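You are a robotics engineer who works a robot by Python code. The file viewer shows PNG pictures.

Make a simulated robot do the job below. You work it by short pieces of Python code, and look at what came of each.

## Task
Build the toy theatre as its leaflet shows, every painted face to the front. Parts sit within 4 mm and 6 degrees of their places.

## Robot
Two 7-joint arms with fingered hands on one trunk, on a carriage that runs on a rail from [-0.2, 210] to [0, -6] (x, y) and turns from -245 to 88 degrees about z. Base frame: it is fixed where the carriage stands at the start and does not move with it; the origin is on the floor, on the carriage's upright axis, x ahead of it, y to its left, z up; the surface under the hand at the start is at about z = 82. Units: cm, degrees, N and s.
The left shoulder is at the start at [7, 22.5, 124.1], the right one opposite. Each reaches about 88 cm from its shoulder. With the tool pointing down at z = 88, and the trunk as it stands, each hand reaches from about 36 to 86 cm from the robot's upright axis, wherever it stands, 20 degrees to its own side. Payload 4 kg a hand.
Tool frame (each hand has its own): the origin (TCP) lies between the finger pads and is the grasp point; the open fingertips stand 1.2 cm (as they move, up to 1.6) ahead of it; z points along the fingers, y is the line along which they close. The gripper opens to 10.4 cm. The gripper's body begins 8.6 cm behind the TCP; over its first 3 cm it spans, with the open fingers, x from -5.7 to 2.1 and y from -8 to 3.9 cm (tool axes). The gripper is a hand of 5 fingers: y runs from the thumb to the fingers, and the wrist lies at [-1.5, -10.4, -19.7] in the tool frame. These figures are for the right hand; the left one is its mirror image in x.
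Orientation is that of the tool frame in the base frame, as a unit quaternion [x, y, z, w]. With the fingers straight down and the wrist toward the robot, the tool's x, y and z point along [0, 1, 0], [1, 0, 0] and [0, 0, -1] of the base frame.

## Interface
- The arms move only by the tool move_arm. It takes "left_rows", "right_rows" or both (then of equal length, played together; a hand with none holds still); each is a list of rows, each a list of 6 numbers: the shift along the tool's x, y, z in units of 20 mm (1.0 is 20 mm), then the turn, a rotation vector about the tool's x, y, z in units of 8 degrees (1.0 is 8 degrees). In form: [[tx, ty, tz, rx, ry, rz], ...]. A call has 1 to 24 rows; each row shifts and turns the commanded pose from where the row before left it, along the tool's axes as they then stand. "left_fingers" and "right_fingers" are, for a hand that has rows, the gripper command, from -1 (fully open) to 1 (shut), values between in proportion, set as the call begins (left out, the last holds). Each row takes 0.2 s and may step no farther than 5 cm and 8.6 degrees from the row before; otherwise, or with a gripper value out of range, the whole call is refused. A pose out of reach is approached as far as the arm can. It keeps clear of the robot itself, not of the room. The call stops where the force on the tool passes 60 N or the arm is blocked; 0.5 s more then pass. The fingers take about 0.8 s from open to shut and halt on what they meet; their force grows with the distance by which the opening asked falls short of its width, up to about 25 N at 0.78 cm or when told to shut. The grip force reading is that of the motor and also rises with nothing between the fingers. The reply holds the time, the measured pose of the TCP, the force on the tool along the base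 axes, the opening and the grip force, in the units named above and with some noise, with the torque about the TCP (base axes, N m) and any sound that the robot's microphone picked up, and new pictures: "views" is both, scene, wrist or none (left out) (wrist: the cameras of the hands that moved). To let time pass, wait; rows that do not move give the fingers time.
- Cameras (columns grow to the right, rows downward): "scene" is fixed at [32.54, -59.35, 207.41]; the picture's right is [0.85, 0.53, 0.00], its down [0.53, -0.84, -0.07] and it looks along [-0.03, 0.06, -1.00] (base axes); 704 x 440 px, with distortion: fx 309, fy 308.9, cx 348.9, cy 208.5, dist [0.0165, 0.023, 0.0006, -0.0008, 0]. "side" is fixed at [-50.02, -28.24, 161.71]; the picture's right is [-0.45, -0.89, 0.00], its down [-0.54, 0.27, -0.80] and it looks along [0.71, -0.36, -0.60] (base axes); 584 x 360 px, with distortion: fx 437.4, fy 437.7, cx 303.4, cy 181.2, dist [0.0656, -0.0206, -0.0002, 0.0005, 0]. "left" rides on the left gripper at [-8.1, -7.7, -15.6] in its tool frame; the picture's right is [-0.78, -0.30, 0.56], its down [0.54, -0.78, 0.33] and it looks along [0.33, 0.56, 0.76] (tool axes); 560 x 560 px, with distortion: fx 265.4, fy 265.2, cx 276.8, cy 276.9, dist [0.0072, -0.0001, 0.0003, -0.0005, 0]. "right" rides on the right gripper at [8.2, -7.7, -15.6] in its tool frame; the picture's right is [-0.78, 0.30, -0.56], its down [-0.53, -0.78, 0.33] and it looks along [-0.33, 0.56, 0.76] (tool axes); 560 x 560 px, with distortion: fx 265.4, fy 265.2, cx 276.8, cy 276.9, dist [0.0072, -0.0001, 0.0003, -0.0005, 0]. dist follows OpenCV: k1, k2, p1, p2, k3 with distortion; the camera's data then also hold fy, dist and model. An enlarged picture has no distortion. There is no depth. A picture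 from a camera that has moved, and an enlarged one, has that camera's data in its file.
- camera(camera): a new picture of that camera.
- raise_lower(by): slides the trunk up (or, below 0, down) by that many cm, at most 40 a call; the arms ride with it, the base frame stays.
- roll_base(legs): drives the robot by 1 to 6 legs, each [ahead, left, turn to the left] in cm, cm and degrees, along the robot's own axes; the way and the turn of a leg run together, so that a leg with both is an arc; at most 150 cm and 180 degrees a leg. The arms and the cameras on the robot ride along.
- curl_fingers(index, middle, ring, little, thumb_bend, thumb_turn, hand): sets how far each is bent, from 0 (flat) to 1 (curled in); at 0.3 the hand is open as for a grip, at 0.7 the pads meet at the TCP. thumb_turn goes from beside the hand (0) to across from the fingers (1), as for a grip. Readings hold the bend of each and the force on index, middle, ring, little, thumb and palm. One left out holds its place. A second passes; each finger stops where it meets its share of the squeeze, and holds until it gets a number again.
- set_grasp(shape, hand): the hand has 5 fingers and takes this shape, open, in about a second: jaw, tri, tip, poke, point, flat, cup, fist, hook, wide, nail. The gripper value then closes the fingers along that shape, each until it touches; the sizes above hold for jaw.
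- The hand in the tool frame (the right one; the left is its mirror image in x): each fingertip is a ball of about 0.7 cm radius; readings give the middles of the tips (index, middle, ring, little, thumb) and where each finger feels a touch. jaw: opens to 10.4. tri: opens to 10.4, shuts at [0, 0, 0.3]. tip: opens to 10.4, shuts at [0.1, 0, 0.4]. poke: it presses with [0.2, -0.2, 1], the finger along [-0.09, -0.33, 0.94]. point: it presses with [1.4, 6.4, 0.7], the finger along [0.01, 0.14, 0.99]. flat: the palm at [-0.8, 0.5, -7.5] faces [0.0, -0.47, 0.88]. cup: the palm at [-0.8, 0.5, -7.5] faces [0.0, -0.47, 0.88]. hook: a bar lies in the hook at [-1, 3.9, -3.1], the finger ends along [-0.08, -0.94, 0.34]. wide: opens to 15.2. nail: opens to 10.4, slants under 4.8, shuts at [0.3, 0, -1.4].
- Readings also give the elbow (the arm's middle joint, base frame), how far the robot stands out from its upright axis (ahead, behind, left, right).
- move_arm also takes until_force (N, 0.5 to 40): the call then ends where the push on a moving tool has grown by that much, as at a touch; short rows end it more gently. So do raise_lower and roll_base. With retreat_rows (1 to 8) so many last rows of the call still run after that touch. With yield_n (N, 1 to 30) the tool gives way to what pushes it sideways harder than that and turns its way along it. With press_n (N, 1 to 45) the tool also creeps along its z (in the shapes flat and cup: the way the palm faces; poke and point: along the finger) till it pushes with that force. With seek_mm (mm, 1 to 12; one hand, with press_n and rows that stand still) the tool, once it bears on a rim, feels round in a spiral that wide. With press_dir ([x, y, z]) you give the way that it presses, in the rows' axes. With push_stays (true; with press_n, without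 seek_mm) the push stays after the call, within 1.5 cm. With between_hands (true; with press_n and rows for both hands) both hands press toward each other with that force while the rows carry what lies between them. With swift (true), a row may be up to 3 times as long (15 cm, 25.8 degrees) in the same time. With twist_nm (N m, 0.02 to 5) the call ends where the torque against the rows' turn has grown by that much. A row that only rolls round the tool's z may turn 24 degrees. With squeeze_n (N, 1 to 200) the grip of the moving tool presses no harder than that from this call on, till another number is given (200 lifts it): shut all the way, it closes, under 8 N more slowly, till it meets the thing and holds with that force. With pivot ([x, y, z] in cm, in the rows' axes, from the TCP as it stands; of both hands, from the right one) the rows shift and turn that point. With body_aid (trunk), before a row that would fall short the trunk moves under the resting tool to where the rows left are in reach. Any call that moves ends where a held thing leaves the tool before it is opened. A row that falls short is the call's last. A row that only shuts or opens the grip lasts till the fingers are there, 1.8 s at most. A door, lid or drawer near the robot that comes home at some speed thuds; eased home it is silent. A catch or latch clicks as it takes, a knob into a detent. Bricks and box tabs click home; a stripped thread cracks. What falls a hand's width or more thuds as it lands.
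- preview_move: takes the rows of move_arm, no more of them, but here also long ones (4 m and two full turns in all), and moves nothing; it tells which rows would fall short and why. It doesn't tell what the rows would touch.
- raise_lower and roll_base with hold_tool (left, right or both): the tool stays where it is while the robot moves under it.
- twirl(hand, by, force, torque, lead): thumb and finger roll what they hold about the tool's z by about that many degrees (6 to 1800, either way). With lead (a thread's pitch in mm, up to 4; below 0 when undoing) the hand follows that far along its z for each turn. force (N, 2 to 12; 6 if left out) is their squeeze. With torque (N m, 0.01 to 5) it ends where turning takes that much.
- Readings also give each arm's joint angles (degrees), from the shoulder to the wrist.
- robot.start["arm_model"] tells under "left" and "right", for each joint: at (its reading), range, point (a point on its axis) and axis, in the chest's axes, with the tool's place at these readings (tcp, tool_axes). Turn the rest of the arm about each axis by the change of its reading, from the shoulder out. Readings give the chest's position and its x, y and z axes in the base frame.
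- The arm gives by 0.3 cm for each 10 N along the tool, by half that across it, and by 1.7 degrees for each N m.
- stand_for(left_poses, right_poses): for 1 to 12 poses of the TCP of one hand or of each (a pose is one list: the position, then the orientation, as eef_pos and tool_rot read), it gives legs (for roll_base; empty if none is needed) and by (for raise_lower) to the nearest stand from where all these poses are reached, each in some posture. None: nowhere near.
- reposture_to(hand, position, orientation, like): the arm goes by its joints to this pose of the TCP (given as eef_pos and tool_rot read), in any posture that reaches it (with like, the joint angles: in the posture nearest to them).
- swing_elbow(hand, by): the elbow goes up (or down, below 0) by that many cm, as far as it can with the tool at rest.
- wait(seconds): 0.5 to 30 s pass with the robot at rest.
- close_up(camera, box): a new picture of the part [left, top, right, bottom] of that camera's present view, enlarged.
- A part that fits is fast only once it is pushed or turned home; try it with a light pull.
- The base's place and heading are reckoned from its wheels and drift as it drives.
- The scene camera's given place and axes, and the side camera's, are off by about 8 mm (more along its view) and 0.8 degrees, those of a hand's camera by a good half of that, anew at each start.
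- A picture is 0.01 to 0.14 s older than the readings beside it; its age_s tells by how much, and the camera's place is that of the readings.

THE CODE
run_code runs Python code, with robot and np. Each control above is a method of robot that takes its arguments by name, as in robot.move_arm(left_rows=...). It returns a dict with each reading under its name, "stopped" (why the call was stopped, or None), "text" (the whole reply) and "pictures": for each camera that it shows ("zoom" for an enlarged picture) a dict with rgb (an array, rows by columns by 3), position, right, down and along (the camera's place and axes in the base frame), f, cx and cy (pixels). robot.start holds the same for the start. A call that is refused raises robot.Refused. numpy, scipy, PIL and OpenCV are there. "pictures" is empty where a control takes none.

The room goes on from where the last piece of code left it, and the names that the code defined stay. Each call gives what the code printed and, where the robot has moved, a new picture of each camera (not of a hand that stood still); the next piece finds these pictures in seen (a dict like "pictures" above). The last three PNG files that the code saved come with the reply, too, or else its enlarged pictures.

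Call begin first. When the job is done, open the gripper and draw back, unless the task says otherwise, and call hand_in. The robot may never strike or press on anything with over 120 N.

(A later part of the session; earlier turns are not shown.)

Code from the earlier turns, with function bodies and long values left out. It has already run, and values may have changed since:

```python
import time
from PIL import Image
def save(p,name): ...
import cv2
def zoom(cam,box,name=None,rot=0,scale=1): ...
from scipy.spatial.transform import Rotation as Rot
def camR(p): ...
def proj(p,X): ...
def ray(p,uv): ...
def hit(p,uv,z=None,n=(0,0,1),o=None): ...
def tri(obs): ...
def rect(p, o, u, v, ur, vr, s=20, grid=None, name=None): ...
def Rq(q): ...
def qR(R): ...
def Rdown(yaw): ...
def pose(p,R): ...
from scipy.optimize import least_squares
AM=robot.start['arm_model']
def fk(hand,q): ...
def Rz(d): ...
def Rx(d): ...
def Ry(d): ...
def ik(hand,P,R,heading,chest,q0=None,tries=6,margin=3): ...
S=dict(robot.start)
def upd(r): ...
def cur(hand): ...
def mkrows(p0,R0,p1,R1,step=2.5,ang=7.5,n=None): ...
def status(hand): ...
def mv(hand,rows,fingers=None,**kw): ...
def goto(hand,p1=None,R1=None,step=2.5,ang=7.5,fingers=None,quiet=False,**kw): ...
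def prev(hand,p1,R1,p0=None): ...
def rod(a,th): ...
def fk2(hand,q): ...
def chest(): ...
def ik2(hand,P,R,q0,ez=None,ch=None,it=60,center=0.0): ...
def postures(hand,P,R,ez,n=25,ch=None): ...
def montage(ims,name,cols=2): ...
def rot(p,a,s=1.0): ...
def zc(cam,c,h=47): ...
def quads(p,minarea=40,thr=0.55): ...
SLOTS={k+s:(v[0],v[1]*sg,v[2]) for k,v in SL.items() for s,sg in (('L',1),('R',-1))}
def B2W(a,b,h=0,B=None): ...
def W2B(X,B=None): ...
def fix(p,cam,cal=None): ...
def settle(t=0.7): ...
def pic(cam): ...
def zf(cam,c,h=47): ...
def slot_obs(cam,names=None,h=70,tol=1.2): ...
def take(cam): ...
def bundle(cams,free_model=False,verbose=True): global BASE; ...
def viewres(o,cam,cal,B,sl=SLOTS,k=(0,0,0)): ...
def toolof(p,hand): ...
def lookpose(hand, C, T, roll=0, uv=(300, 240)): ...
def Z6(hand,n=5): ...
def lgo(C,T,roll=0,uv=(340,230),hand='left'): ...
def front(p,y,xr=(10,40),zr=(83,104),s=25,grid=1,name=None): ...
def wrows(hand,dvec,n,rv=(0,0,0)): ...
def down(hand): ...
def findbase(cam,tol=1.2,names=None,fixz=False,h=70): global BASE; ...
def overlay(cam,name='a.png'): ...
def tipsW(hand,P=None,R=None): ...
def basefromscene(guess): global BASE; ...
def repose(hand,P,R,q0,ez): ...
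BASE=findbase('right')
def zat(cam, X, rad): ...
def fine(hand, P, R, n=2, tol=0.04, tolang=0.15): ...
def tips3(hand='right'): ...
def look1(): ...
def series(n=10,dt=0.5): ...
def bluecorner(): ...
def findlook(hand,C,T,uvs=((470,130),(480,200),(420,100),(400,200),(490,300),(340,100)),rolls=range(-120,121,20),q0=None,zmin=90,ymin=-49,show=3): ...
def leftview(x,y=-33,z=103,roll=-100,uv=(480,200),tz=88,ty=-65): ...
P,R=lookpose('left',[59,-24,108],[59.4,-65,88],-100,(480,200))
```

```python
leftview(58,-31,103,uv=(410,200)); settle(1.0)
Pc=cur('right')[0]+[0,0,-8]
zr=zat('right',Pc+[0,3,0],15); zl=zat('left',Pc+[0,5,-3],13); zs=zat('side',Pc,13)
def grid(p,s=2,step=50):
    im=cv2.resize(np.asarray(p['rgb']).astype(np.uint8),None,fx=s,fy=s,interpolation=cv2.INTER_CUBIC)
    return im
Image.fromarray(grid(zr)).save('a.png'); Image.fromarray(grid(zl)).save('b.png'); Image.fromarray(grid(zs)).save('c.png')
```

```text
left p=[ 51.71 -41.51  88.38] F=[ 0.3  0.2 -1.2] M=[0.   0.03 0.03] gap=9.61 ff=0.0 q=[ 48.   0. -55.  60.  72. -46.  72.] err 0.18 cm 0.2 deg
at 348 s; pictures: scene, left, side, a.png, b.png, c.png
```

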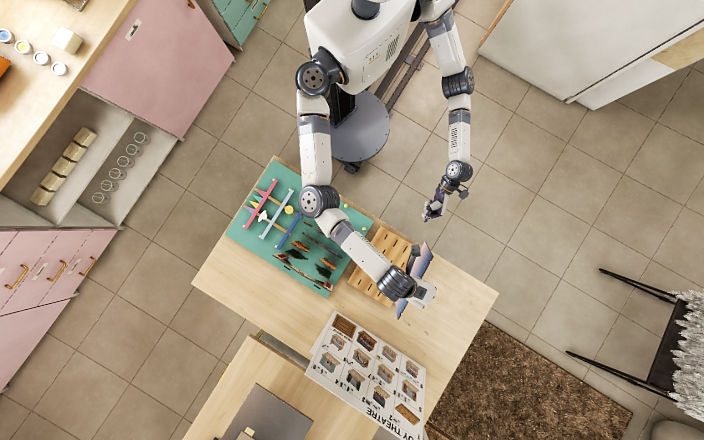

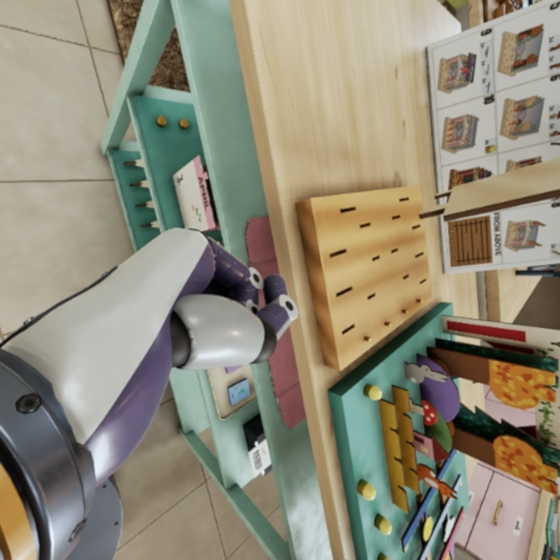

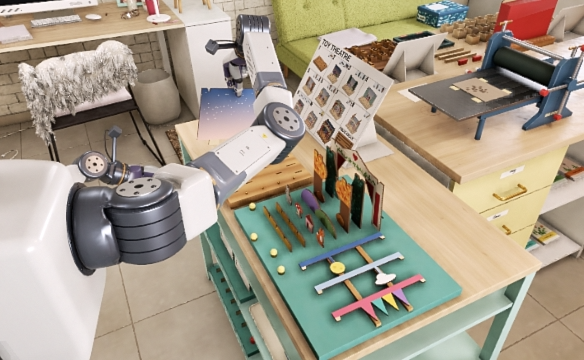

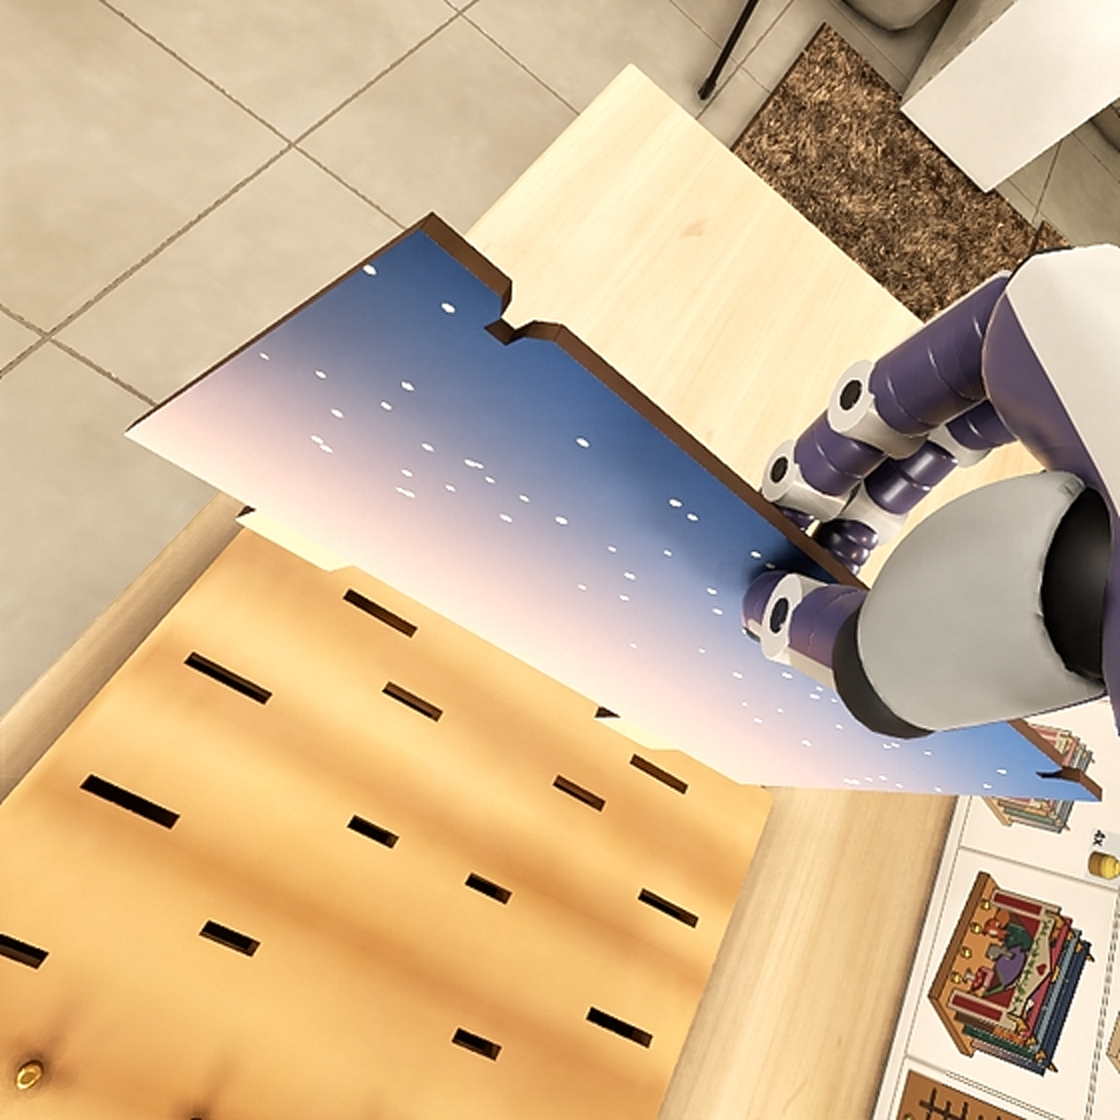

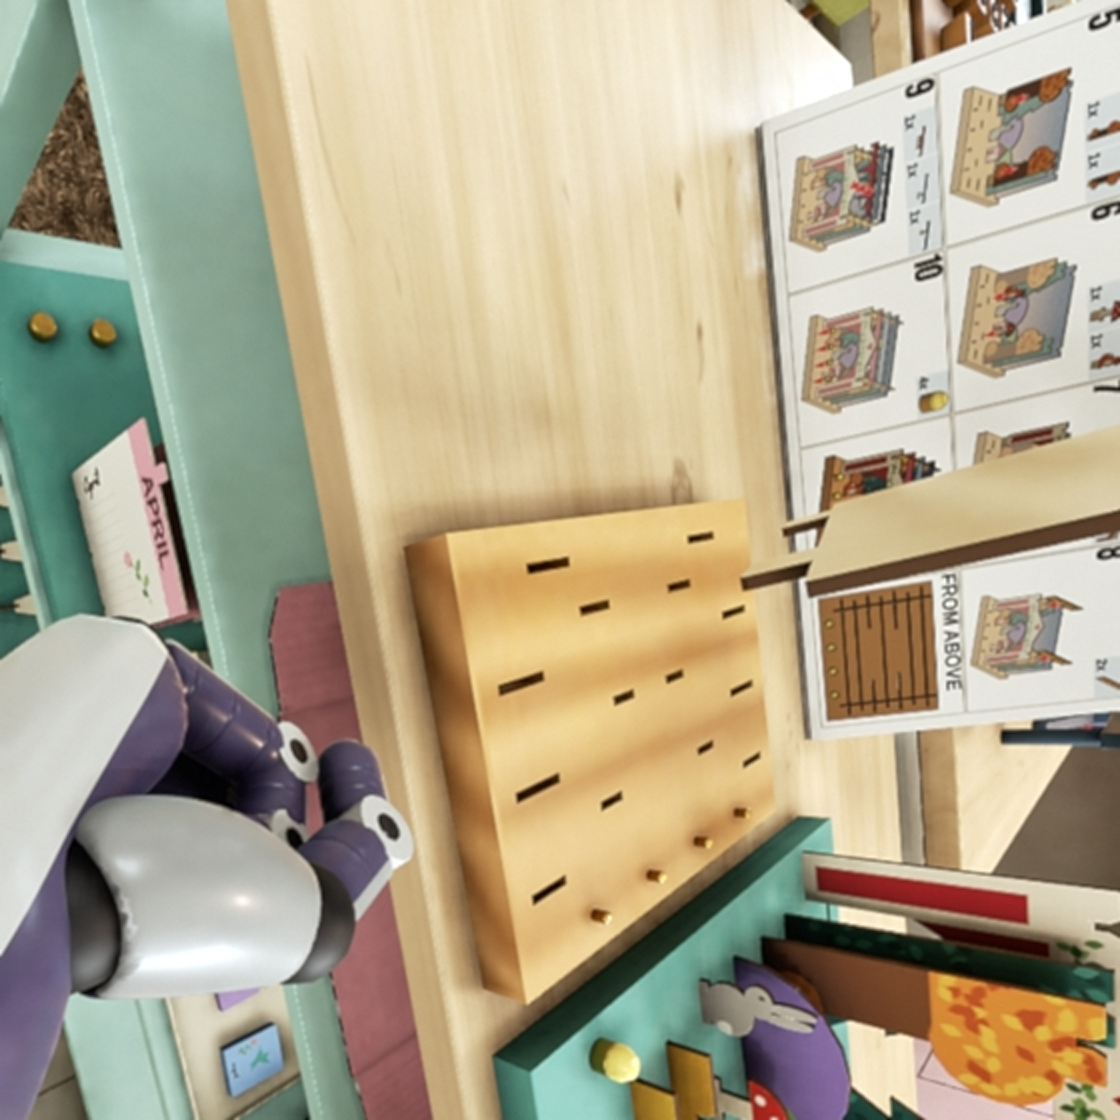

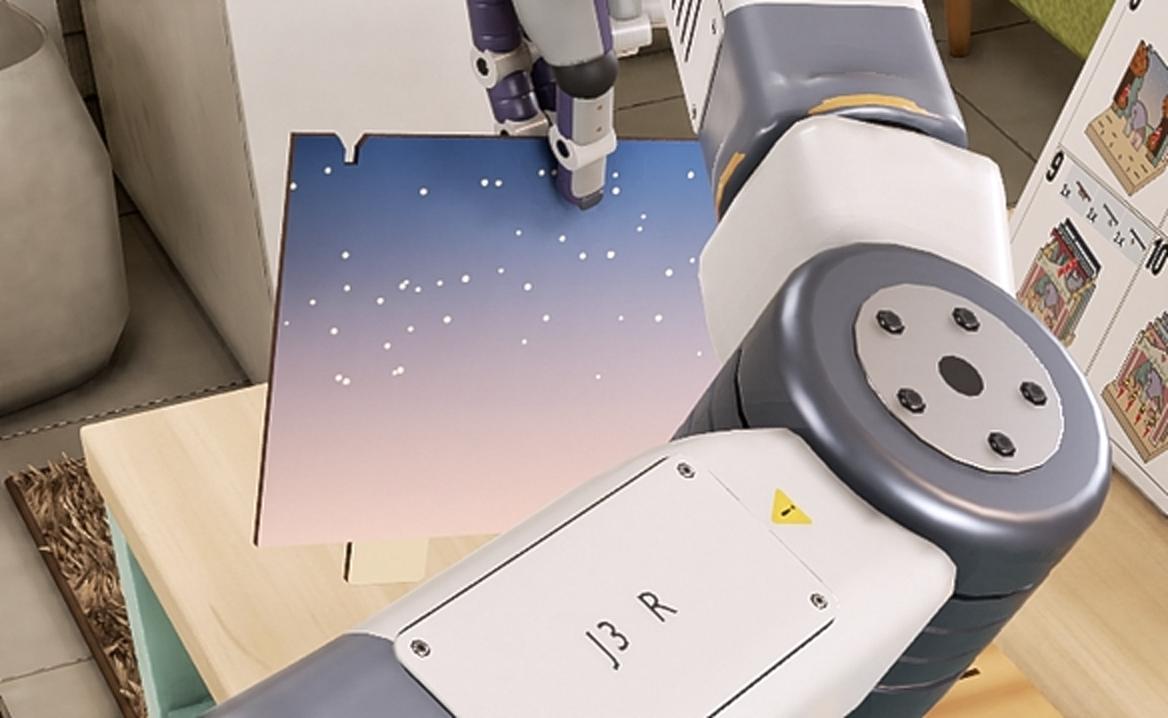

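```python
TH=0.36
def pnp(obs,P0,R0,w=None):
    def f(x):
        R=Rot.from_rotvec(x[3:]).as_matrix()@R0; return np.concatenate([proj(p,P0+x[:3]+R@np.array(m,float))[0]-np.array(uv) for p,uv,m in obs]+[1e-3*x])
    r=least_squares(f,np.zeros(6)); return P0+r.x[:3],Rot.from_rotvec(r.x[3:]).as_matrix()@R0,r.fun[:-6].reshape(-1,2)
def h2(uv): return ((uv[0]+0.5)/2-0.5,(uv[1]+0.5)/2-0.5)
def angles(R):  # part orientation against the base: yaw, pitch (top toward back +), roll (left end up +)
    M=Rz(-BASE[3])@R; y,p,r=Rot.from_matrix(M).as_euler('ZYX',degrees=True); return np.array([y,p,r])
obs=[(zr,h2((418,228)),(-.18,12.1,15)),(zr,h2((125,434)),(-.18,12.1,0)),(zr,h2((740,784)),(-.18,-12.1,0)),(zr,h2((1100,801)),(-.18,-12.1,15)),(zl,h2((807,594)),(-.18,12.1,0))]
Pp,Rp,e=pnp(obs,cur('right')[0]-[0,1.8,14],np.eye(3)); print(W2B(Pp),angles(Rp),e)
print('TCP in part',Rp.T@(cur('right')[0]-Pp))
def faceview(p,P,R,br,hr,s=40,a=-TH/2,grid=1,name=None): return rect(p,P+R@[a,0,0],-R[:,1],-R[:,2],(-br[1],-br[0]),(-hr[1],-hr[0]),s=s,grid=grid,name=name)
zt=zat('right',Pp+Rp@[0,7,-1],2.5); zt2=zat('right',Pp+Rp@[0,-7,-1],2.5); zn=zat('right',Pp+Rp@[0,10,14.5],2)
montage([faceview(zt,Pp,Rp,(4,10),(-3,1),s=100,grid=0.5),faceview(zt2,Pp,Rp,(-10,-4),(-3,1),s=100,grid=0.5),faceview(zn,Pp,Rp,(7,13),(12,16),s=100,grid=0.5),faceview(zs,Pp,Rp,(4,13),(-3,3),s=66,grid=1)],'a.png')
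```

```text
[5.81 3.86 9.29] [ 5.63  2.16 15.49] [[ 1.14 -0.1 ]
 [-0.25 -2.29]
 [ 0.28 -1.61]
 [ 1.71  1.32]
 [-1.71  2.81]]
TCP in part [ 0.23  1.66 13.8 ]
at 348 s; pictures: a.png
```

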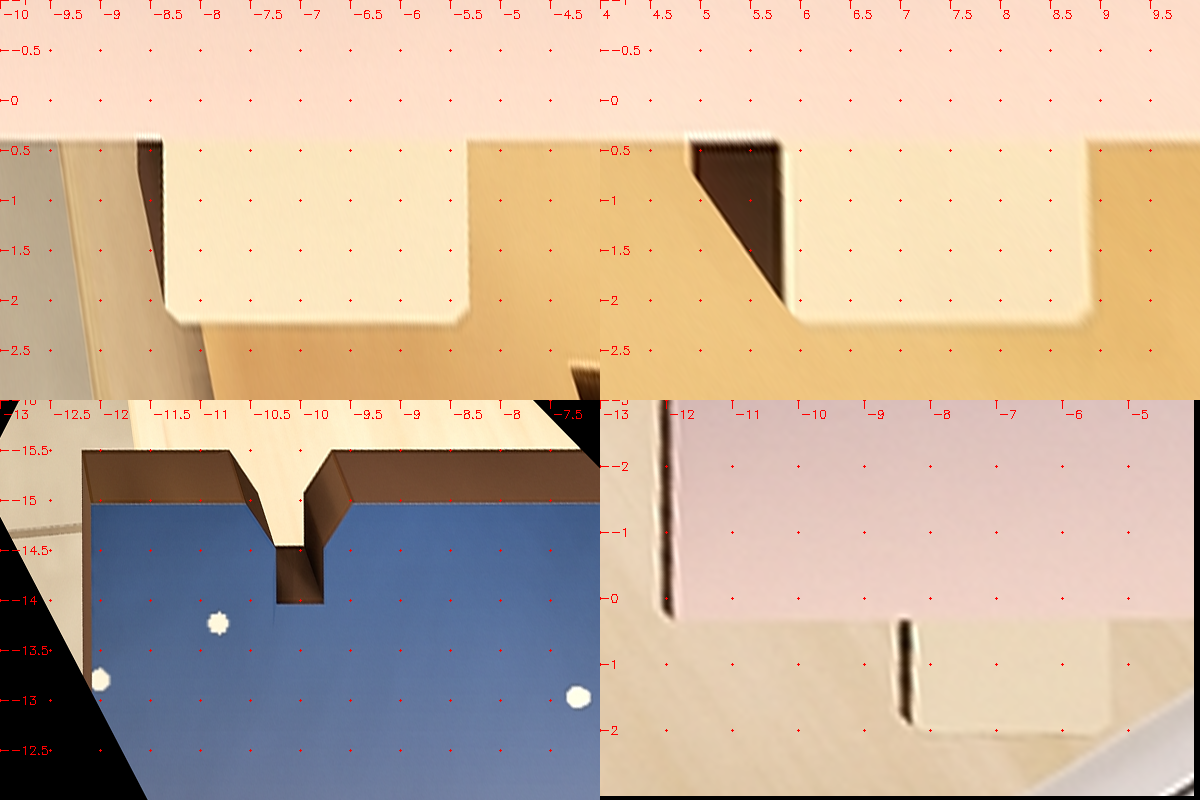

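```python
from scipy.ndimage import map_coordinates, gaussian_filter
from matplotlib.path import Path as MPath
```

```text
Traceback (most recent call last):
  File "code60", line 3, in <module>
    from matplotlib.path import Path as MPath
ModuleNotFoundError: No module named 'matplotlib'
at 348 s; pictures: none, as the robot has not moved
```

```python
from scipy.ndimage import map_coordinates
def inpoly(poly,Q):
    x,y=Q[...,0],Q[...,1]; ins=np.zeros(x.shape,bool)
    for (x1,y1),(x2,y2) in zip(poly,np.roll(poly,-1,0)):
        if y1!=y2: ins^=((y1>y)!=(y2>y))&(x<(x2-x1)*(y-y1)/(y2-y1)+x1)
    return ins
class Plate:
    def __init__(s,poly,tabs=(),skip=None,t=None):
        poly=np.array(poly,float); A=0.5*np.sum(poly[:,0]*np.roll(poly[:,1],-1)-np.roll(poly[:,0],-1)*poly[:,1])
        s.poly=poly if A>0 else poly[::-1]; s.tabs=tabs; s.skip=skip; s.t=t or TH
        p=s.poly; q=np.roll(p,-1,0); cr=p[:,0]*q[:,1]-q[:,0]*p[:,1]; s.area=cr.sum()/2; s.com=((p+q)*cr[:,None]).sum(0)/(6*s.area)
    def samples(s,c,ds=0.25):
        t=s.t; X=[];T=[]; p=s.poly; q=np.roll(p,-1,0); d=q-p; L=np.linalg.norm(d,axis=1); d=d/L[:,None]; n=np.stack([d[:,1],-d[:,0]],1)
        vis=((c[1:]-p)*n).sum(1)>0
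        for i in range(len(p)):
            k=int(max(1,round(L[i]/ds))); u=(np.arange(k)+0.5)/k
            if L[i]<0.3: continue
            pts=p[i]+np.outer(u*L[i],d[i])
            for a,fv in ((-t/2,c[0]<-t/2),(t/2,c[0]>t/2)):
                if fv or vis[i]: X+= [[a,b,h] for b,h in pts]; T+=[[0,d[i][0],d[i][1]]]*k
            j=i-1
        for i in range(len(p)):
            j=i-1
            if vis[i]!=vis[j] and d[j][0]*d[i][1]-d[j][1]*d[i][0]>0.3:
                for a in (-t/6,t/6): X.append([a,p[i][0],p[i][1]]); T.append([1,0,0])
        X=np.array(X);T=np.array(T,float); v=c-X; v/=np.linalg.norm(v,axis=1)[:,None]
        ss=np.r_[0.08,0.15,0.25,0.4,0.6,np.arange(1,25,0.7)]; Q=X[:,None,:]+ss[None,:,None]*v[:,None,:]
        hid=((np.abs(Q[...,0])<t/2-0.003)&inpoly(s.poly,Q[...,1:])).any(1)
        ok=~hid
        if s.skip is not None: ok&=~s.skip(X)
        return X[ok],T[ok]
class BaseModel:
    def __init__(s,used=()):
        X=[];T=[]; w=0.22
        for n,(a,b,l) in SLOTS.items():
            if n in used: continue
            l=l+0.02
            for u in np.arange(-l/2+0.2,l/2-0.15,0.25):
                for sg in (-1,1): X.append([a+sg*w,b+u,0]); T.append([0,1,0])
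            for sg in (-1,1):
                for u in (-0.08,0.08): X.append([a+u,b+sg*l/2,0]); T.append([1,0,0])
        s.X=np.array(X,float); s.T=np.array(T,float)
    def samples(s,c,ds=None): return s.X,s.T
def prep(p):
    if '_f' not in p: p['_f']=cv2.GaussianBlur(np.sqrt(np.asarray(p['rgb']).astype(np.float32)*255),(0,0),0.8)
    return p['_f']
def handmask(p,XW):
    # True where the right hand's thumb / palm hides the point
    out=np.zeros(len(XW),bool)
    for hand in HIDE:
        Pt,Rt=cur(hand); t=np.array(S[hand+'_fingertips']); m=np.array([1 if hand=='right' else -1,1,1])
        caps=[(t[4],t[4]+[0,-0.8,-2.1],0.95),(t[4]+[0,-0.8,-2.1],m*np.array([0,-2.8,-5]),1.1),(m*np.array([0,-2.8,-5.5]),m*np.array([0,-2.7,-9]),1.75),(t[0],t[0]+[0,1.0,-1.3],0.9),(t[1],t[1]+[0,1.0,-1.3],0.9),(t[0]+[0,1.0,-1.3],m*np.array([0.8,3,-8]),1.0),(m*np.array([0.5,3,-8.5]),m*np.array([-0.5,-5,-12]),2.0),(m*np.array([-3.5,3,-8.5]),m*np.array([-3,-5,-12]),2.2),(m*np.array([-1.5,-6,-13.5]),m*np.array([-1.5,-10,-19]),4.2)]
        c=Rt.T@(p['position']-Pt); Xt=(XW-Pt)@Rt; v=c-Xt; L=np.linalg.norm(v,axis=1); v=v/L[:,None]
        for a,b,r in caps:
            for u in np.linspace(0,1,7):
                q=a+(b-a)*u; sdist=np.clip(((q-Xt)*v).sum(1),0,L); out|=np.linalg.norm(Xt+v*sdist[:,None]-q,axis=1)<r
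    return out
HIDE=['right']
def hidden_by(p,XW,others):
    out=np.zeros(len(XW),bool)
    for m,P,R in others:
        c=R.T@(p['position']-P); X=(XW-P)@R; v=c-X
        for a in (-m.t/2-0.03,0,m.t/2+0.03):
            with np.errstate(all='ignore'): s=(a-X[:,0])/v[:,0]
            Q=X[:,1:]+s[:,None]*v[:,1:]; ok=(s>0)&(s<1)
            for e in ([0,0],[.12,0],[-.12,0],[0,.12],[0,-.12]): out|=ok&inpoly(m.poly,np.nan_to_num(Q)+e)
        if abs(c[0])<2.5:
            L=np.linalg.norm(v,axis=1)[:,None]; Q=X[:,None,:]+np.arange(0.3,30,0.4)[None,:,None]*(v/L)[:,None,:]
            out|=((np.abs(Q[...,0])<m.t/2+0.05)&inpoly(m.poly,Q[...,1:])).any(1)
    return out
def vis_samples(p,model,P,R,others=(),zmin=None,ds=0.25):
    X,T=model.samples(R.T@(p['position']-P),ds); XW=P+X@R.T; uv=proj(p,XW); H,W=p['rgb'].shape[:2]
    ok=(uv[:,0]>6)&(uv[:,0]<W-7)&(uv[:,1]>6)&(uv[:,1]<H-7)&((XW-p['position'])@p['along']>1)
    if zmin is not None: ok&=XW[:,2]>zmin
    X,T,XW=X[ok],T[ok],XW[ok]
    if len(X):
        ok=~handmask(p,XW)&~hidden_by(p,XW,others); X,T=X[ok],T[ok]
    return X,T
def search(p,XW,TW,rng_cm,thr=2.0):
    uv=proj(p,XW); tg=proj(p,XW+0.01*TW)-uv; ln=np.linalg.norm(tg,axis=1); tg/=np.maximum(ln,1e-9)[:,None]; nm=np.stack([-tg[:,1],tg[:,0]],1)
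    d=XW-p['position']; dist=np.linalg.norm(d,axis=1); dep=d@p['along']
    # pixels per cm across the edge
    ax=np.cross(d/dist[:,None],TW); ax/=np.linalg.norm(ax,axis=1)[:,None]; sc=np.abs(((proj(p,XW+0.01*ax)-uv)*nm).sum(1))/0.01
    r=int(max(3,np.ceil(rng_cm*np.median(sc)))); s=np.arange(-r-1,r+1.01,0.5); F=prep(p); prof=0
    for k in (-1.5,0,1.5):
        Q=uv[:,None,:]+s[None,:,None]*nm[:,None,:]+k*tg[:,None,:]
        prof=prof+cv2.remap(F,Q[...,0].astype(np.float32),Q[...,1].astype(np.float32),cv2.INTER_LINEAR,borderMode=cv2.BORDER_REPLICATE)/3
    g=np.linalg.norm(prof[:,2:]-prof[:,:-2],axis=2)/np.sqrt(3); s=s[1:-1]
    pk=np.zeros_like(g,bool); pk[:,1:-1]=(g[:,1:-1]>=g[:,:-2])&(g[:,1:-1]>g[:,2:])
    score=np.where(pk&(g>thr),np.minimum(g,18)*np.exp(-0.5*(s/(0.6*r))**2)[None],0); j=score.argmax(1); i=np.arange(len(j)); ok=(score[i,j]>0)&(ln/0.01>0.12*sc)
    j=np.clip(j,1,len(s)-2); y0,y1,y2=g[i,j-1],g[i,j],g[i,j+1]; off=s[j]+0.25*(y0-y2)/np.where(np.abs(y0-2*y1+y2)>1e-6,y0-2*y1+y2,-1)
    return uv+off[:,None]*nm,nm,sc,ok,np.minimum(y1,12)/12
def edgefit(pics,model,P,R,rngs=(0.3,0.2,0.12,0.08,0.06),prior=(1,1,1,10,10,10),others=(),zmin=None,center=(0,0,0),ds=0.25):
    P0,R0=P.copy(),R.copy(); ctr=np.array(center,float); x=np.zeros(6); prior=np.array(prior,float)
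    def pose_(x):
        R=Rot.from_rotvec(np.radians(x[3:])).as_matrix()@R0; return P0+R0@ctr+x[:3]-R@ctr,R
    for it,rg in enumerate(rngs):
        P,R=pose_(x); D=[]; ntot=0
        for p in pics:
            X,T=vis_samples(p,model,P,R,others,zmin,ds); ntot+=len(X)
            if len(X)<2: continue
            q,nm,sc,ok,w=search(p,P+X@R.T,T@R.T,rg); D.append((p,X[ok],q[ok],nm[ok],sc[ok],w[ok]))
        D=[d for d in D if len(d[1])]
        if not D: return P0,R0,dict(n=0,ntot=ntot,inl=0,rms=9,sd=prior)
        def raw(x):
            P,R=pose_(x); return np.concatenate([((proj(p,P+X@R.T)-q)*nm).sum(1)/sc for p,X,q,nm,sc,w in D])
        wt=np.concatenate([d[5] for d in D]); sig=max(rg/3.5,0.018)
        for k in range(5):
            e=raw(x); J=np.stack([(raw(x+1e-3*np.eye(6)[i])-e)/1e-3 for i in range(6)],1)
            w=wt/(1+(e/sig)**2)**2/0.04**2; A=J.T@(J*w[:,None])+np.diag(1/prior**2); x=x-np.linalg.solve(A,J.T@(w*e)+x/prior**2)
    e=raw(x); P,R=pose_(x); inl=np.abs(e)<0.035
    return P,R,dict(n=len(e),ntot=ntot,inl=int(inl.sum()),rms=round(float(np.sqrt(np.mean(e[inl]**2))) if inl.any() else 9,3),sd=np.sqrt(np.diag(np.linalg.inv(A))))
def draw(p,items,s=1,zmin=None):
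    im=np.asarray(p['rgb']).astype(np.uint8); im=np.ascontiguousarray(cv2.resize(im,None,fx=s,fy=s,interpolation=cv2.INTER_CUBIC))
    for model,P,R,col in items:
        X,T=vis_samples(p,model,P,R,ds=0.2)
        if len(X):
            for u in (proj(p,P+X@R.T)+0.5)*s-0.5: cv2.circle(im,(int(round(u[0]*16)),int(round(u[1]*16))),14,col,-1,cv2.LINE_AA,4)
    return im
def tab(b,l,L=1.72,c=0.15):
    w=l/2-0.04; return [(b-w,0),(b-w,-L+c),(b-w+c,-L),(b+w-c,-L),(b+w,-L+c),(b+w,0)]
def notch(b,H,w=0.235,d=1.0): return [(b+w+0.28,H),(b+w,H-0.45),(b+w,H-d),(b-w,H-d),(b-w,H-0.45),(b-w-0.28,H)]
def mkback(W=12.1,H=15.0,L=1.72): return Plate([(-W,0)]+tab(-7,3.02,L)+tab(7,3.02,L)+[(W,0),(W,H)]+notch(10,H)+notch(-10,H)+[(-W,H)],tabs=(7,-7))
t0=time.time()
for H in (15.0,15.1,15.2,15.3):
    M=mkback(H=H)
    P1,R1,_=pnp([(o[0],o[1],(o[2][0],o[2][1],o[2][2]*H/15)) for o in obs[:4]],Pp,Rp)
    P1,R1,info=edgefit([zr,zt,zt2,zn],M,P1,R1,rngs=(0.15,0.1,0.08,0.06)); print(H,W2B(P1),angles(R1),info, proj(zl,P1+R1@[-.18,12.1,0])[0]-h2((807,594)))
print(time.time()-t0)
montage([draw(p,[(M,P1,R1,(255,0,0))]) for p in (zr,zt,zt2,zn)],'a.png')
```

```text
15.0 [5.71 3.83 9.21] [ 5.76  2.77 15.38] {'n': 658, 'ntot': 659, 'inl': 634, 'rms': 0.011, 'sd': array([0.01, 0.01, 0.02, 0.04, 0.03, 0.02])} [-3.95  5.17]
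15.1 [5.72 3.84 9.13] [ 5.7   2.64 15.31] {'n': 658, 'ntot': 659, 'inl': 633, 'rms': 0.011, 'sd': array([0.01, 0.01, 0.02, 0.03, 0.03, 0.02])} [-6.22  5.02]
15.2 [5.74 3.85 9.07] [ 5.64  2.49 15.25] {'n': 664, 'ntot': 665, 'inl': 613, 'rms': 0.012, 'sd': array([0.01, 0.01, 0.02, 0.03, 0.04, 0.02])} [-8.32  4.87]
15.3 [5.75 3.86 9.02] [ 5.56  2.31 15.19] {'n': 663, 'ntot': 664, 'inl': 593, 'rms': 0.012, 'sd': array([0.01, 0.01, 0.02, 0.04, 0.04, 0.03])} [-9.88  4.71]
0.7919356822967529
at 348 s; pictures: a.png
```

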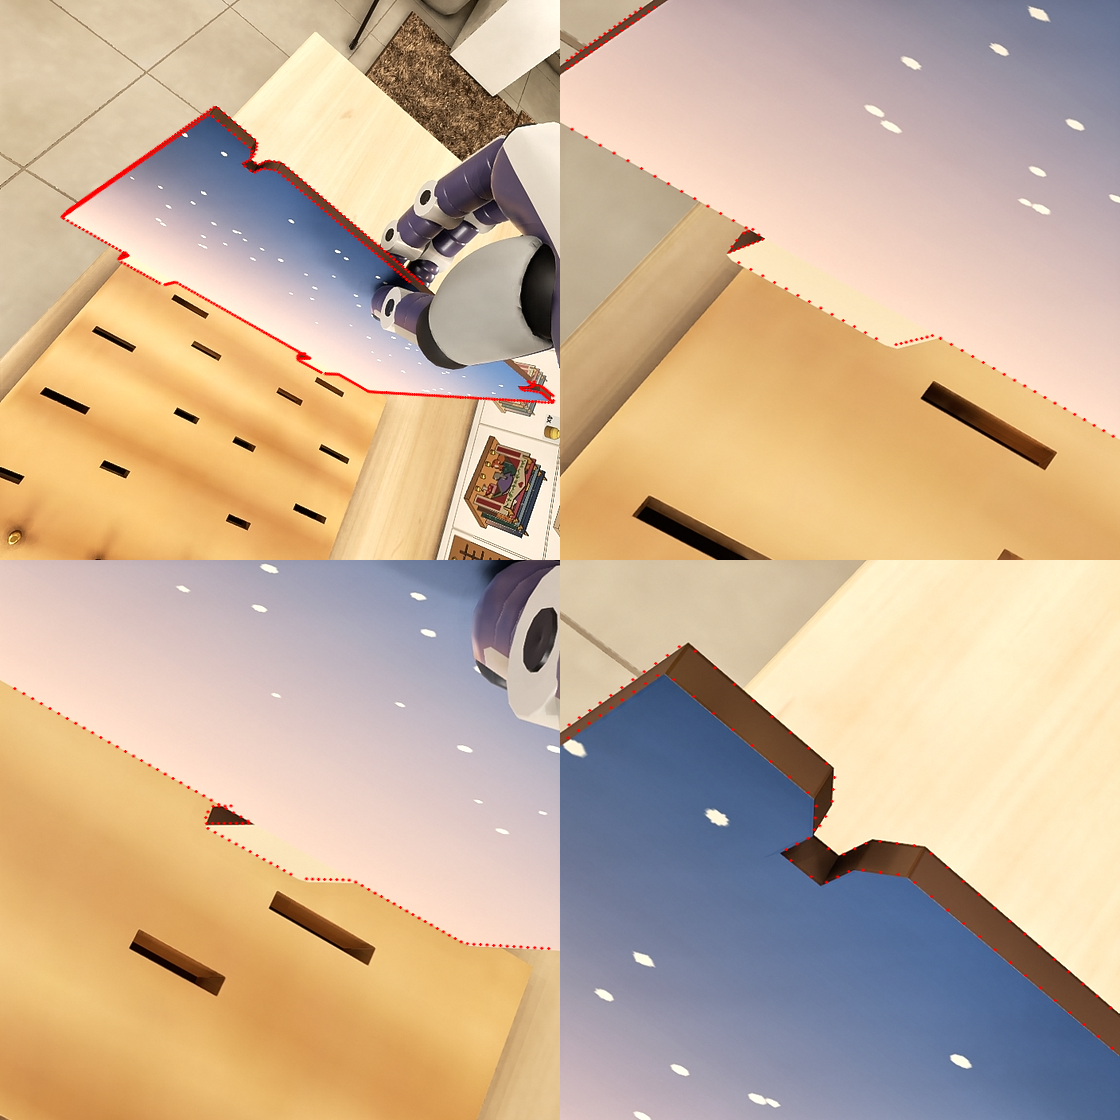

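```python
USED=set(); PLACED={}   # name -> (model, P, R) in base coordinates
def placedW(skip=()): return [(m,B2W(*P),Rz(BASE[3])@R) for n,(m,P,R) in PLACED.items() if n not in skip]
def retarget(p,Pb,Rb,P2,R2):
    q=dict(p); M=R2@Rb.T; q['position']=P2+M@(p['position']-Pb)
    for k in ('right','down','along'): q[k]=M@p[k]
    return q
LOFF={'left':np.zeros(3),'right':np.zeros(3),'scene':np.zeros(3),'side':np.zeros(3)}
def register(pics,others=(),update=False,wide=0.5):
    global BASE
    cam=pics[0]['cam']; bm=BaseModel(USED); Rb=Rz(BASE[3]); best=None
    for d in ([0,0,0],[.25,0,0],[-.25,0,0],[0,.3,0],[0,-.3,0],[.5,0,0],[-.5,0,0]):
        P,R,info=edgefit(pics,bm,BASE[:3]+LOFF[cam]+d,Rb,rngs=(0.2,0.15,0.1,0.07,0.06),prior=(0.6,0.6,0.15,0.15,0.15,1.0),others=list(others)+placedW())
        if best is None or info['inl']>best[2]['inl']: best=(P,R,info)
        if info['inl']>0.8*info['ntot']: break
    P,R,info=best
    if update: BASE=np.r_[P,Rot.from_matrix(R).as_euler('ZYX',degrees=True)[0]]
    else: LOFF[cam]=P-BASE[:3]
    return [retarget(p,P,R,BASE[:3],Rz(BASE[3])) for p in pics],info
def zmany(cam,spots):
    p=pic(cam); H,W=p['rgb'].shape[:2]; out=[]
    for X,rad in spots:
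        c=proj(p,X)[0]; d=(np.asarray(X)-p['position'])@p['along']; cosang=d/np.linalg.norm(np.asarray(X)-p['position'])
        if d<1 or not(-20<c[0]<W+20 and -20<c[1]<H+20): continue
        out.append(zf(cam,c,min(H/2-1,max(H/12,rad/d*p['f']/cosang))))
    return out
HELD={}
def sethold(model,P,R,p,hand='right'):
    Pt,Rt=toolof(p,hand); HELD.update(model=model,t=Rt.T@(P-Pt),R=Rt.T@R,P=P,Rw=R,Pt=Pt,Rt=Rt,hand=hand)
def observe(show=True,left=True,wait=0.7,wide=False,name='a.png',quiet=False,rad=2.5):
    if wait: settle(wait)
    m=HELD['model']; Pt,Rt=toolof(pic('right'),'right'); P=Pt+Rt@HELD['t']; R=Rt@HELD['R']
    tabs=[P+R@[0,b,-1.2] for b in m.tabs]; mid=P+R@np.r_[0,m.poly.mean(0)]; size=np.abs(m.poly-m.poly.mean(0)).max()
    pr=zmany('right',[(mid,size+2.5)]+[(X,rad) for X in tabs]+[(B2W(-3,5),7)])
    pr,ib=register(pr,[(m,P,R)],update=True); pics=list(pr); il=None
    if left:
        pl=zmany('left',[(X,rad+1) for X in tabs]+[(B2W(-2,0),10),(mid+[0,0,1],size*0.8+2)])
        pl,il=register(pl,[(m,P,R)])
    ctr=R.T@(Pt-P); best=None
    starts=[np.zeros(3)]+[np.array(v) for v in ([0,1.2,0],[0,-1.2,0],[0,0,2],[0,0,-2],[1.5,0,0],[-1.5,0,0],[0,2.5,0],[0,-2.5,0],[0,0,4],[0,0,-4],[3,0,0],[-3,0,0])]
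    if wide: starts+=[np.array([r_,p_,y_]) for r_ in (0,-4,4,-8,8) for p_ in (0,-3,3,-6,6) for y_ in (0,-4,4,-8,8)]
    for v in starts:
        R1=R@Rot.from_rotvec(np.radians(v)).as_matrix(); P1=P+R@ctr-R1@ctr
        P1,R1,info=edgefit(pr,m,P1,R1,rngs=(0.4,0.25,0.15,0.1,0.07),prior=(0.3,0.3,0.3,5,5,5),others=placedW(),zmin=BASE[2]+0.03,center=ctr)
        if best is None or info['inl']>best[2]['inl']: best=(P1,R1,info)
        if info['inl']>0.82*info['ntot']: break
    P,R,info=best
    if left:
        pics=pr+pl; P,R,info=edgefit(pics,m,P,R,rngs=(0.15,0.1,0.07,0.06),prior=(0.3,0.3,0.3,3,3,3),others=placedW(),zmin=BASE[2]+0.03,center=ctr)
    sethold(m,P,R,pr[0]); HELD['pics']=pics; HELD['info']=info
    if not quiet:
        print('base',BASE,'inl r %d/%d'%(ib['inl'],ib['ntot']),('l %d/%d off %s'%(il['inl'],il['ntot'],LOFF['left'])) if il else '')
        print('part',W2B(P),'ypr',angles(R),'inl %d/%d'%(info['inl'],info['ntot']),'tabs',[np.round(W2B(P+R@[0,b,-1.72]),2) for b in m.tabs],'TCP in part',R.T@(Pt-P))
    if show:
        k=len(m.tabs); sel=pr[:1+k]+(pl[:k] if left else [])
        montage([cv2.resize(draw(p,[(m,P,R,(255,0,0)),(BaseModel(USED),BASE[:3],Rz(BASE[3]),(0,120,255))]),(420,420),interpolation=cv2.INTER_AREA) for p in sel],name,cols=3)
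    return P,R
MB=mkback(); P1,R1,info=edgefit([zr,zt,zt2,zn],MB,*pnp(obs[:4],Pp,Rp)[:2],rngs=(0.15,0.1,0.08,0.06)); sethold(MB,P1,R1,zr)
P,R=observe(show=False)
def part_to(Pd,Rd,step=0.5,ang=1.5,**kw):
    # move the hand so that the held part goes to (Pd,Rd), by the last seen grip
    Rt=Rd@HELD['R'].T; Pt=Pd-Rt@HELD['t']; p,r=toolof(robot.camera(camera=HELD['hand'])['pictures'][HELD['hand']],HELD['hand'])
    rows=mkrows(p,r,Pt,Rt,step,ang)
    for i in range(0,len(rows),24):
        res=mv(HELD['hand'],rows[i:i+24],**kw)
        if res['stopped']: break
    return res
def Rpart(yaw=0,pitch=0,roll=0): return Rz(BASE[3])@Rot.from_euler('ZYX',[yaw,pitch,roll],degrees=True).as_matrix()
part_to(B2W(6.75,1.5,7),Rpart(0,0,8)); print(status('right'),tips3())
P,R=observe(wide=True)
```

```text
base [ 52.68 -65.03  84.43   1.19] inl r 495/516 l 643/810 off [0.02 0.06 0.16]
part [5.72 3.85 9.32] ypr [ 5.74  2.9  15.31] inl 699/1267 tabs [array([ 5.01, 11.02,  9.51]), array([ 6.17, -2.43,  5.82])] TCP in part [ 0.12  1.54 13.8 ]
right p=[ 59.5  -63.67 105.56] F=[-0.1  0.2 -0.2] M=[0.03 0.03 0.01] gap=0.04 ff=9.8 q=[ 74.  46. -50.  65.  64. -68.  -6.] idx [0.82 0.58 0.48] mid [-1.03  0.63  0.46] th [-0.1  -0.82  0.36] f [3.7 4.3 7.7] gap 0.04
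base [ 52.7  -64.84  84.48   1.2 ] inl r 450/470 l 584/737 off [ 0.01 -0.08  0.14]
part [6.75 1.74 6.98] ypr [-0.36  0.18  9.01] inl 1068/1279 tabs [array([6.79, 8.92, 6.38]), array([ 6.7 , -4.91,  4.18])] TCP in part [ 0.09  1.54 13.85]
at 351 s; pictures: scene, right, side, a.png
```

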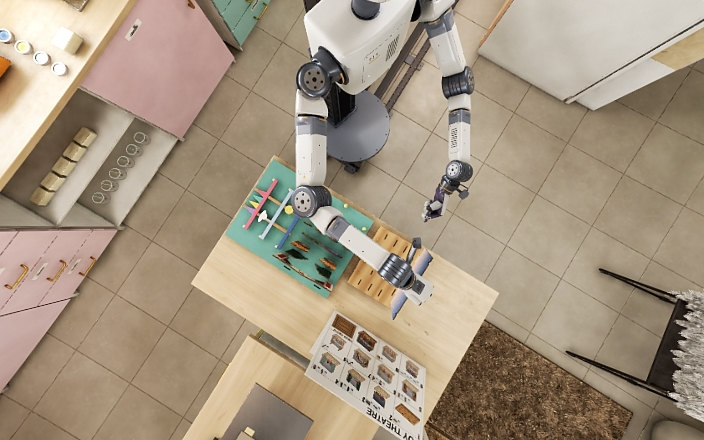

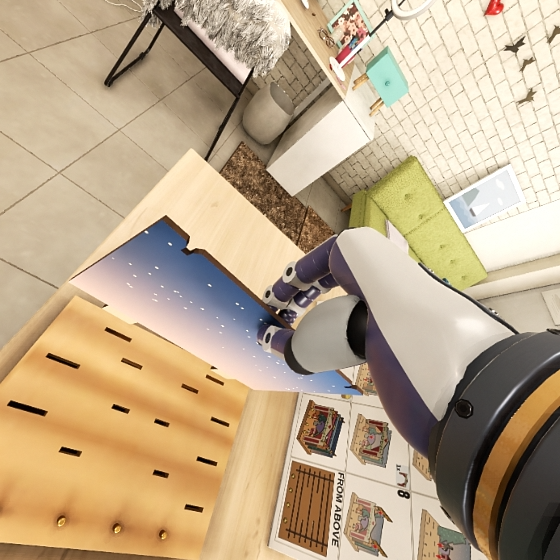

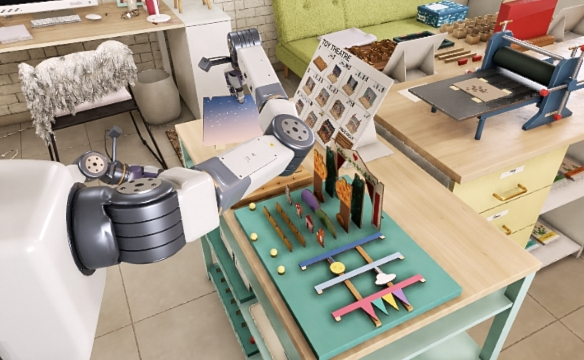

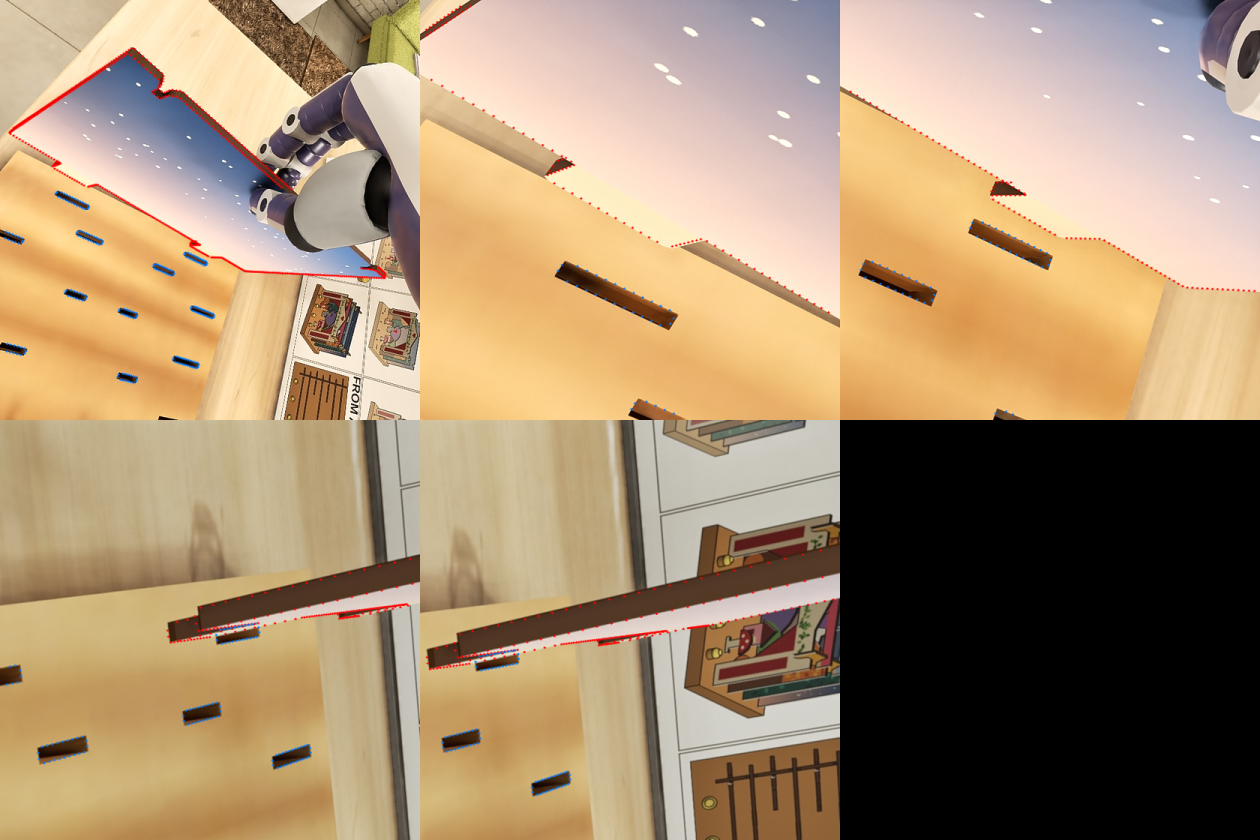

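```python
part_to(B2W(6.75,0,3.2),Rpart(0,0,1.0)); P,R=observe(show=False)
for i in range(4):
    part_to(B2W(6.75,0,2.25),Rpart(0,0,1.0),step=0.3); P,R=observe(show=(i==3)); print(tips3())
```

```text
base [ 52.68 -64.82  84.61   1.19] inl r 457/551 l 576/715 off [ 0.03 -0.07  0.03]
part [ 6.72 -0.18  3.21] ypr [-0.04  0.44  1.69] inl 1224/1401 tabs [array([6.72, 6.87, 1.7 ]), array([ 6.7 , -7.12,  1.29])] TCP in part [ 0.07  1.56 13.87]
base [ 52.79 -64.98  84.43   1.14] inl r 473/497 l 578/699 off [-0.08  0.04  0.18]
part [6.66 0.41 2.26] ypr [-0.07  0.07  1.06] inl 1270/1432 tabs [array([6.67, 7.44, 0.67]), array([ 6.65, -6.56,  0.41])] TCP in part [ 0.07  1.54 13.86]
idx [0.88 0.62 0.37] mid [-1.03  0.63  0.46] th [-0.1  -0.82  0.36] f [3.8 3.9 7.7] gap 0.04
base [ 52.74 -64.97  84.48   1.19] inl r 482/501 l 563/698 off [-0.03  0.05  0.14]
part [ 6.74 -0.01  2.26] ypr [-0.08  0.12  1.21] inl 1303/1433 tabs [array([6.74, 7.02, 0.69]), array([ 6.72, -6.97,  0.39])] TCP in part [ 0.08  1.55 13.86]
idx [0.88 0.62 0.37] mid [-1.03  0.63  0.46] th [-0.1  -0.82  0.36] f [3.8 3.9 7.7] gap 0.04
base [ 52.72 -64.94  84.44   1.16] inl r 477/498 l 564/694 off [-0.01  0.02  0.18]
part [ 6.76 -0.06  2.29] ypr [-0.09 -0.11  0.83] inl 1305/1430 tabs [array([6.78, 6.96, 0.67]), array([ 6.76, -7.04,  0.47])] TCP in part [ 0.09  1.55 13.84]
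idx [0.88 0.62 0.37] mid [-1.03  0.63  0.46] th [-0.1  -0.82  0.36] f [3.8 3.9 7.7] gap 0.04
base [ 52.75 -64.89  84.48   1.21] inl r 485/505 l 567/676 off [-0.04 -0.02  0.15]
part [6.73 0.07 2.21] ypr [0.36 0.08 1.33] inl 1251/1431 tabs [array([6.69, 7.1 , 0.65]), array([ 6.77, -6.89,  0.33])] TCP in part [ 0.08  1.58 13.87]
idx [0.88 0.62 0.37] mid [-1.02  0.69  0.43] th [-0.1  -0.82  0.36] f [3.7 4.2 7.9] gap 0.02
at 360 s; pictures: scene, right, side, a.png
```

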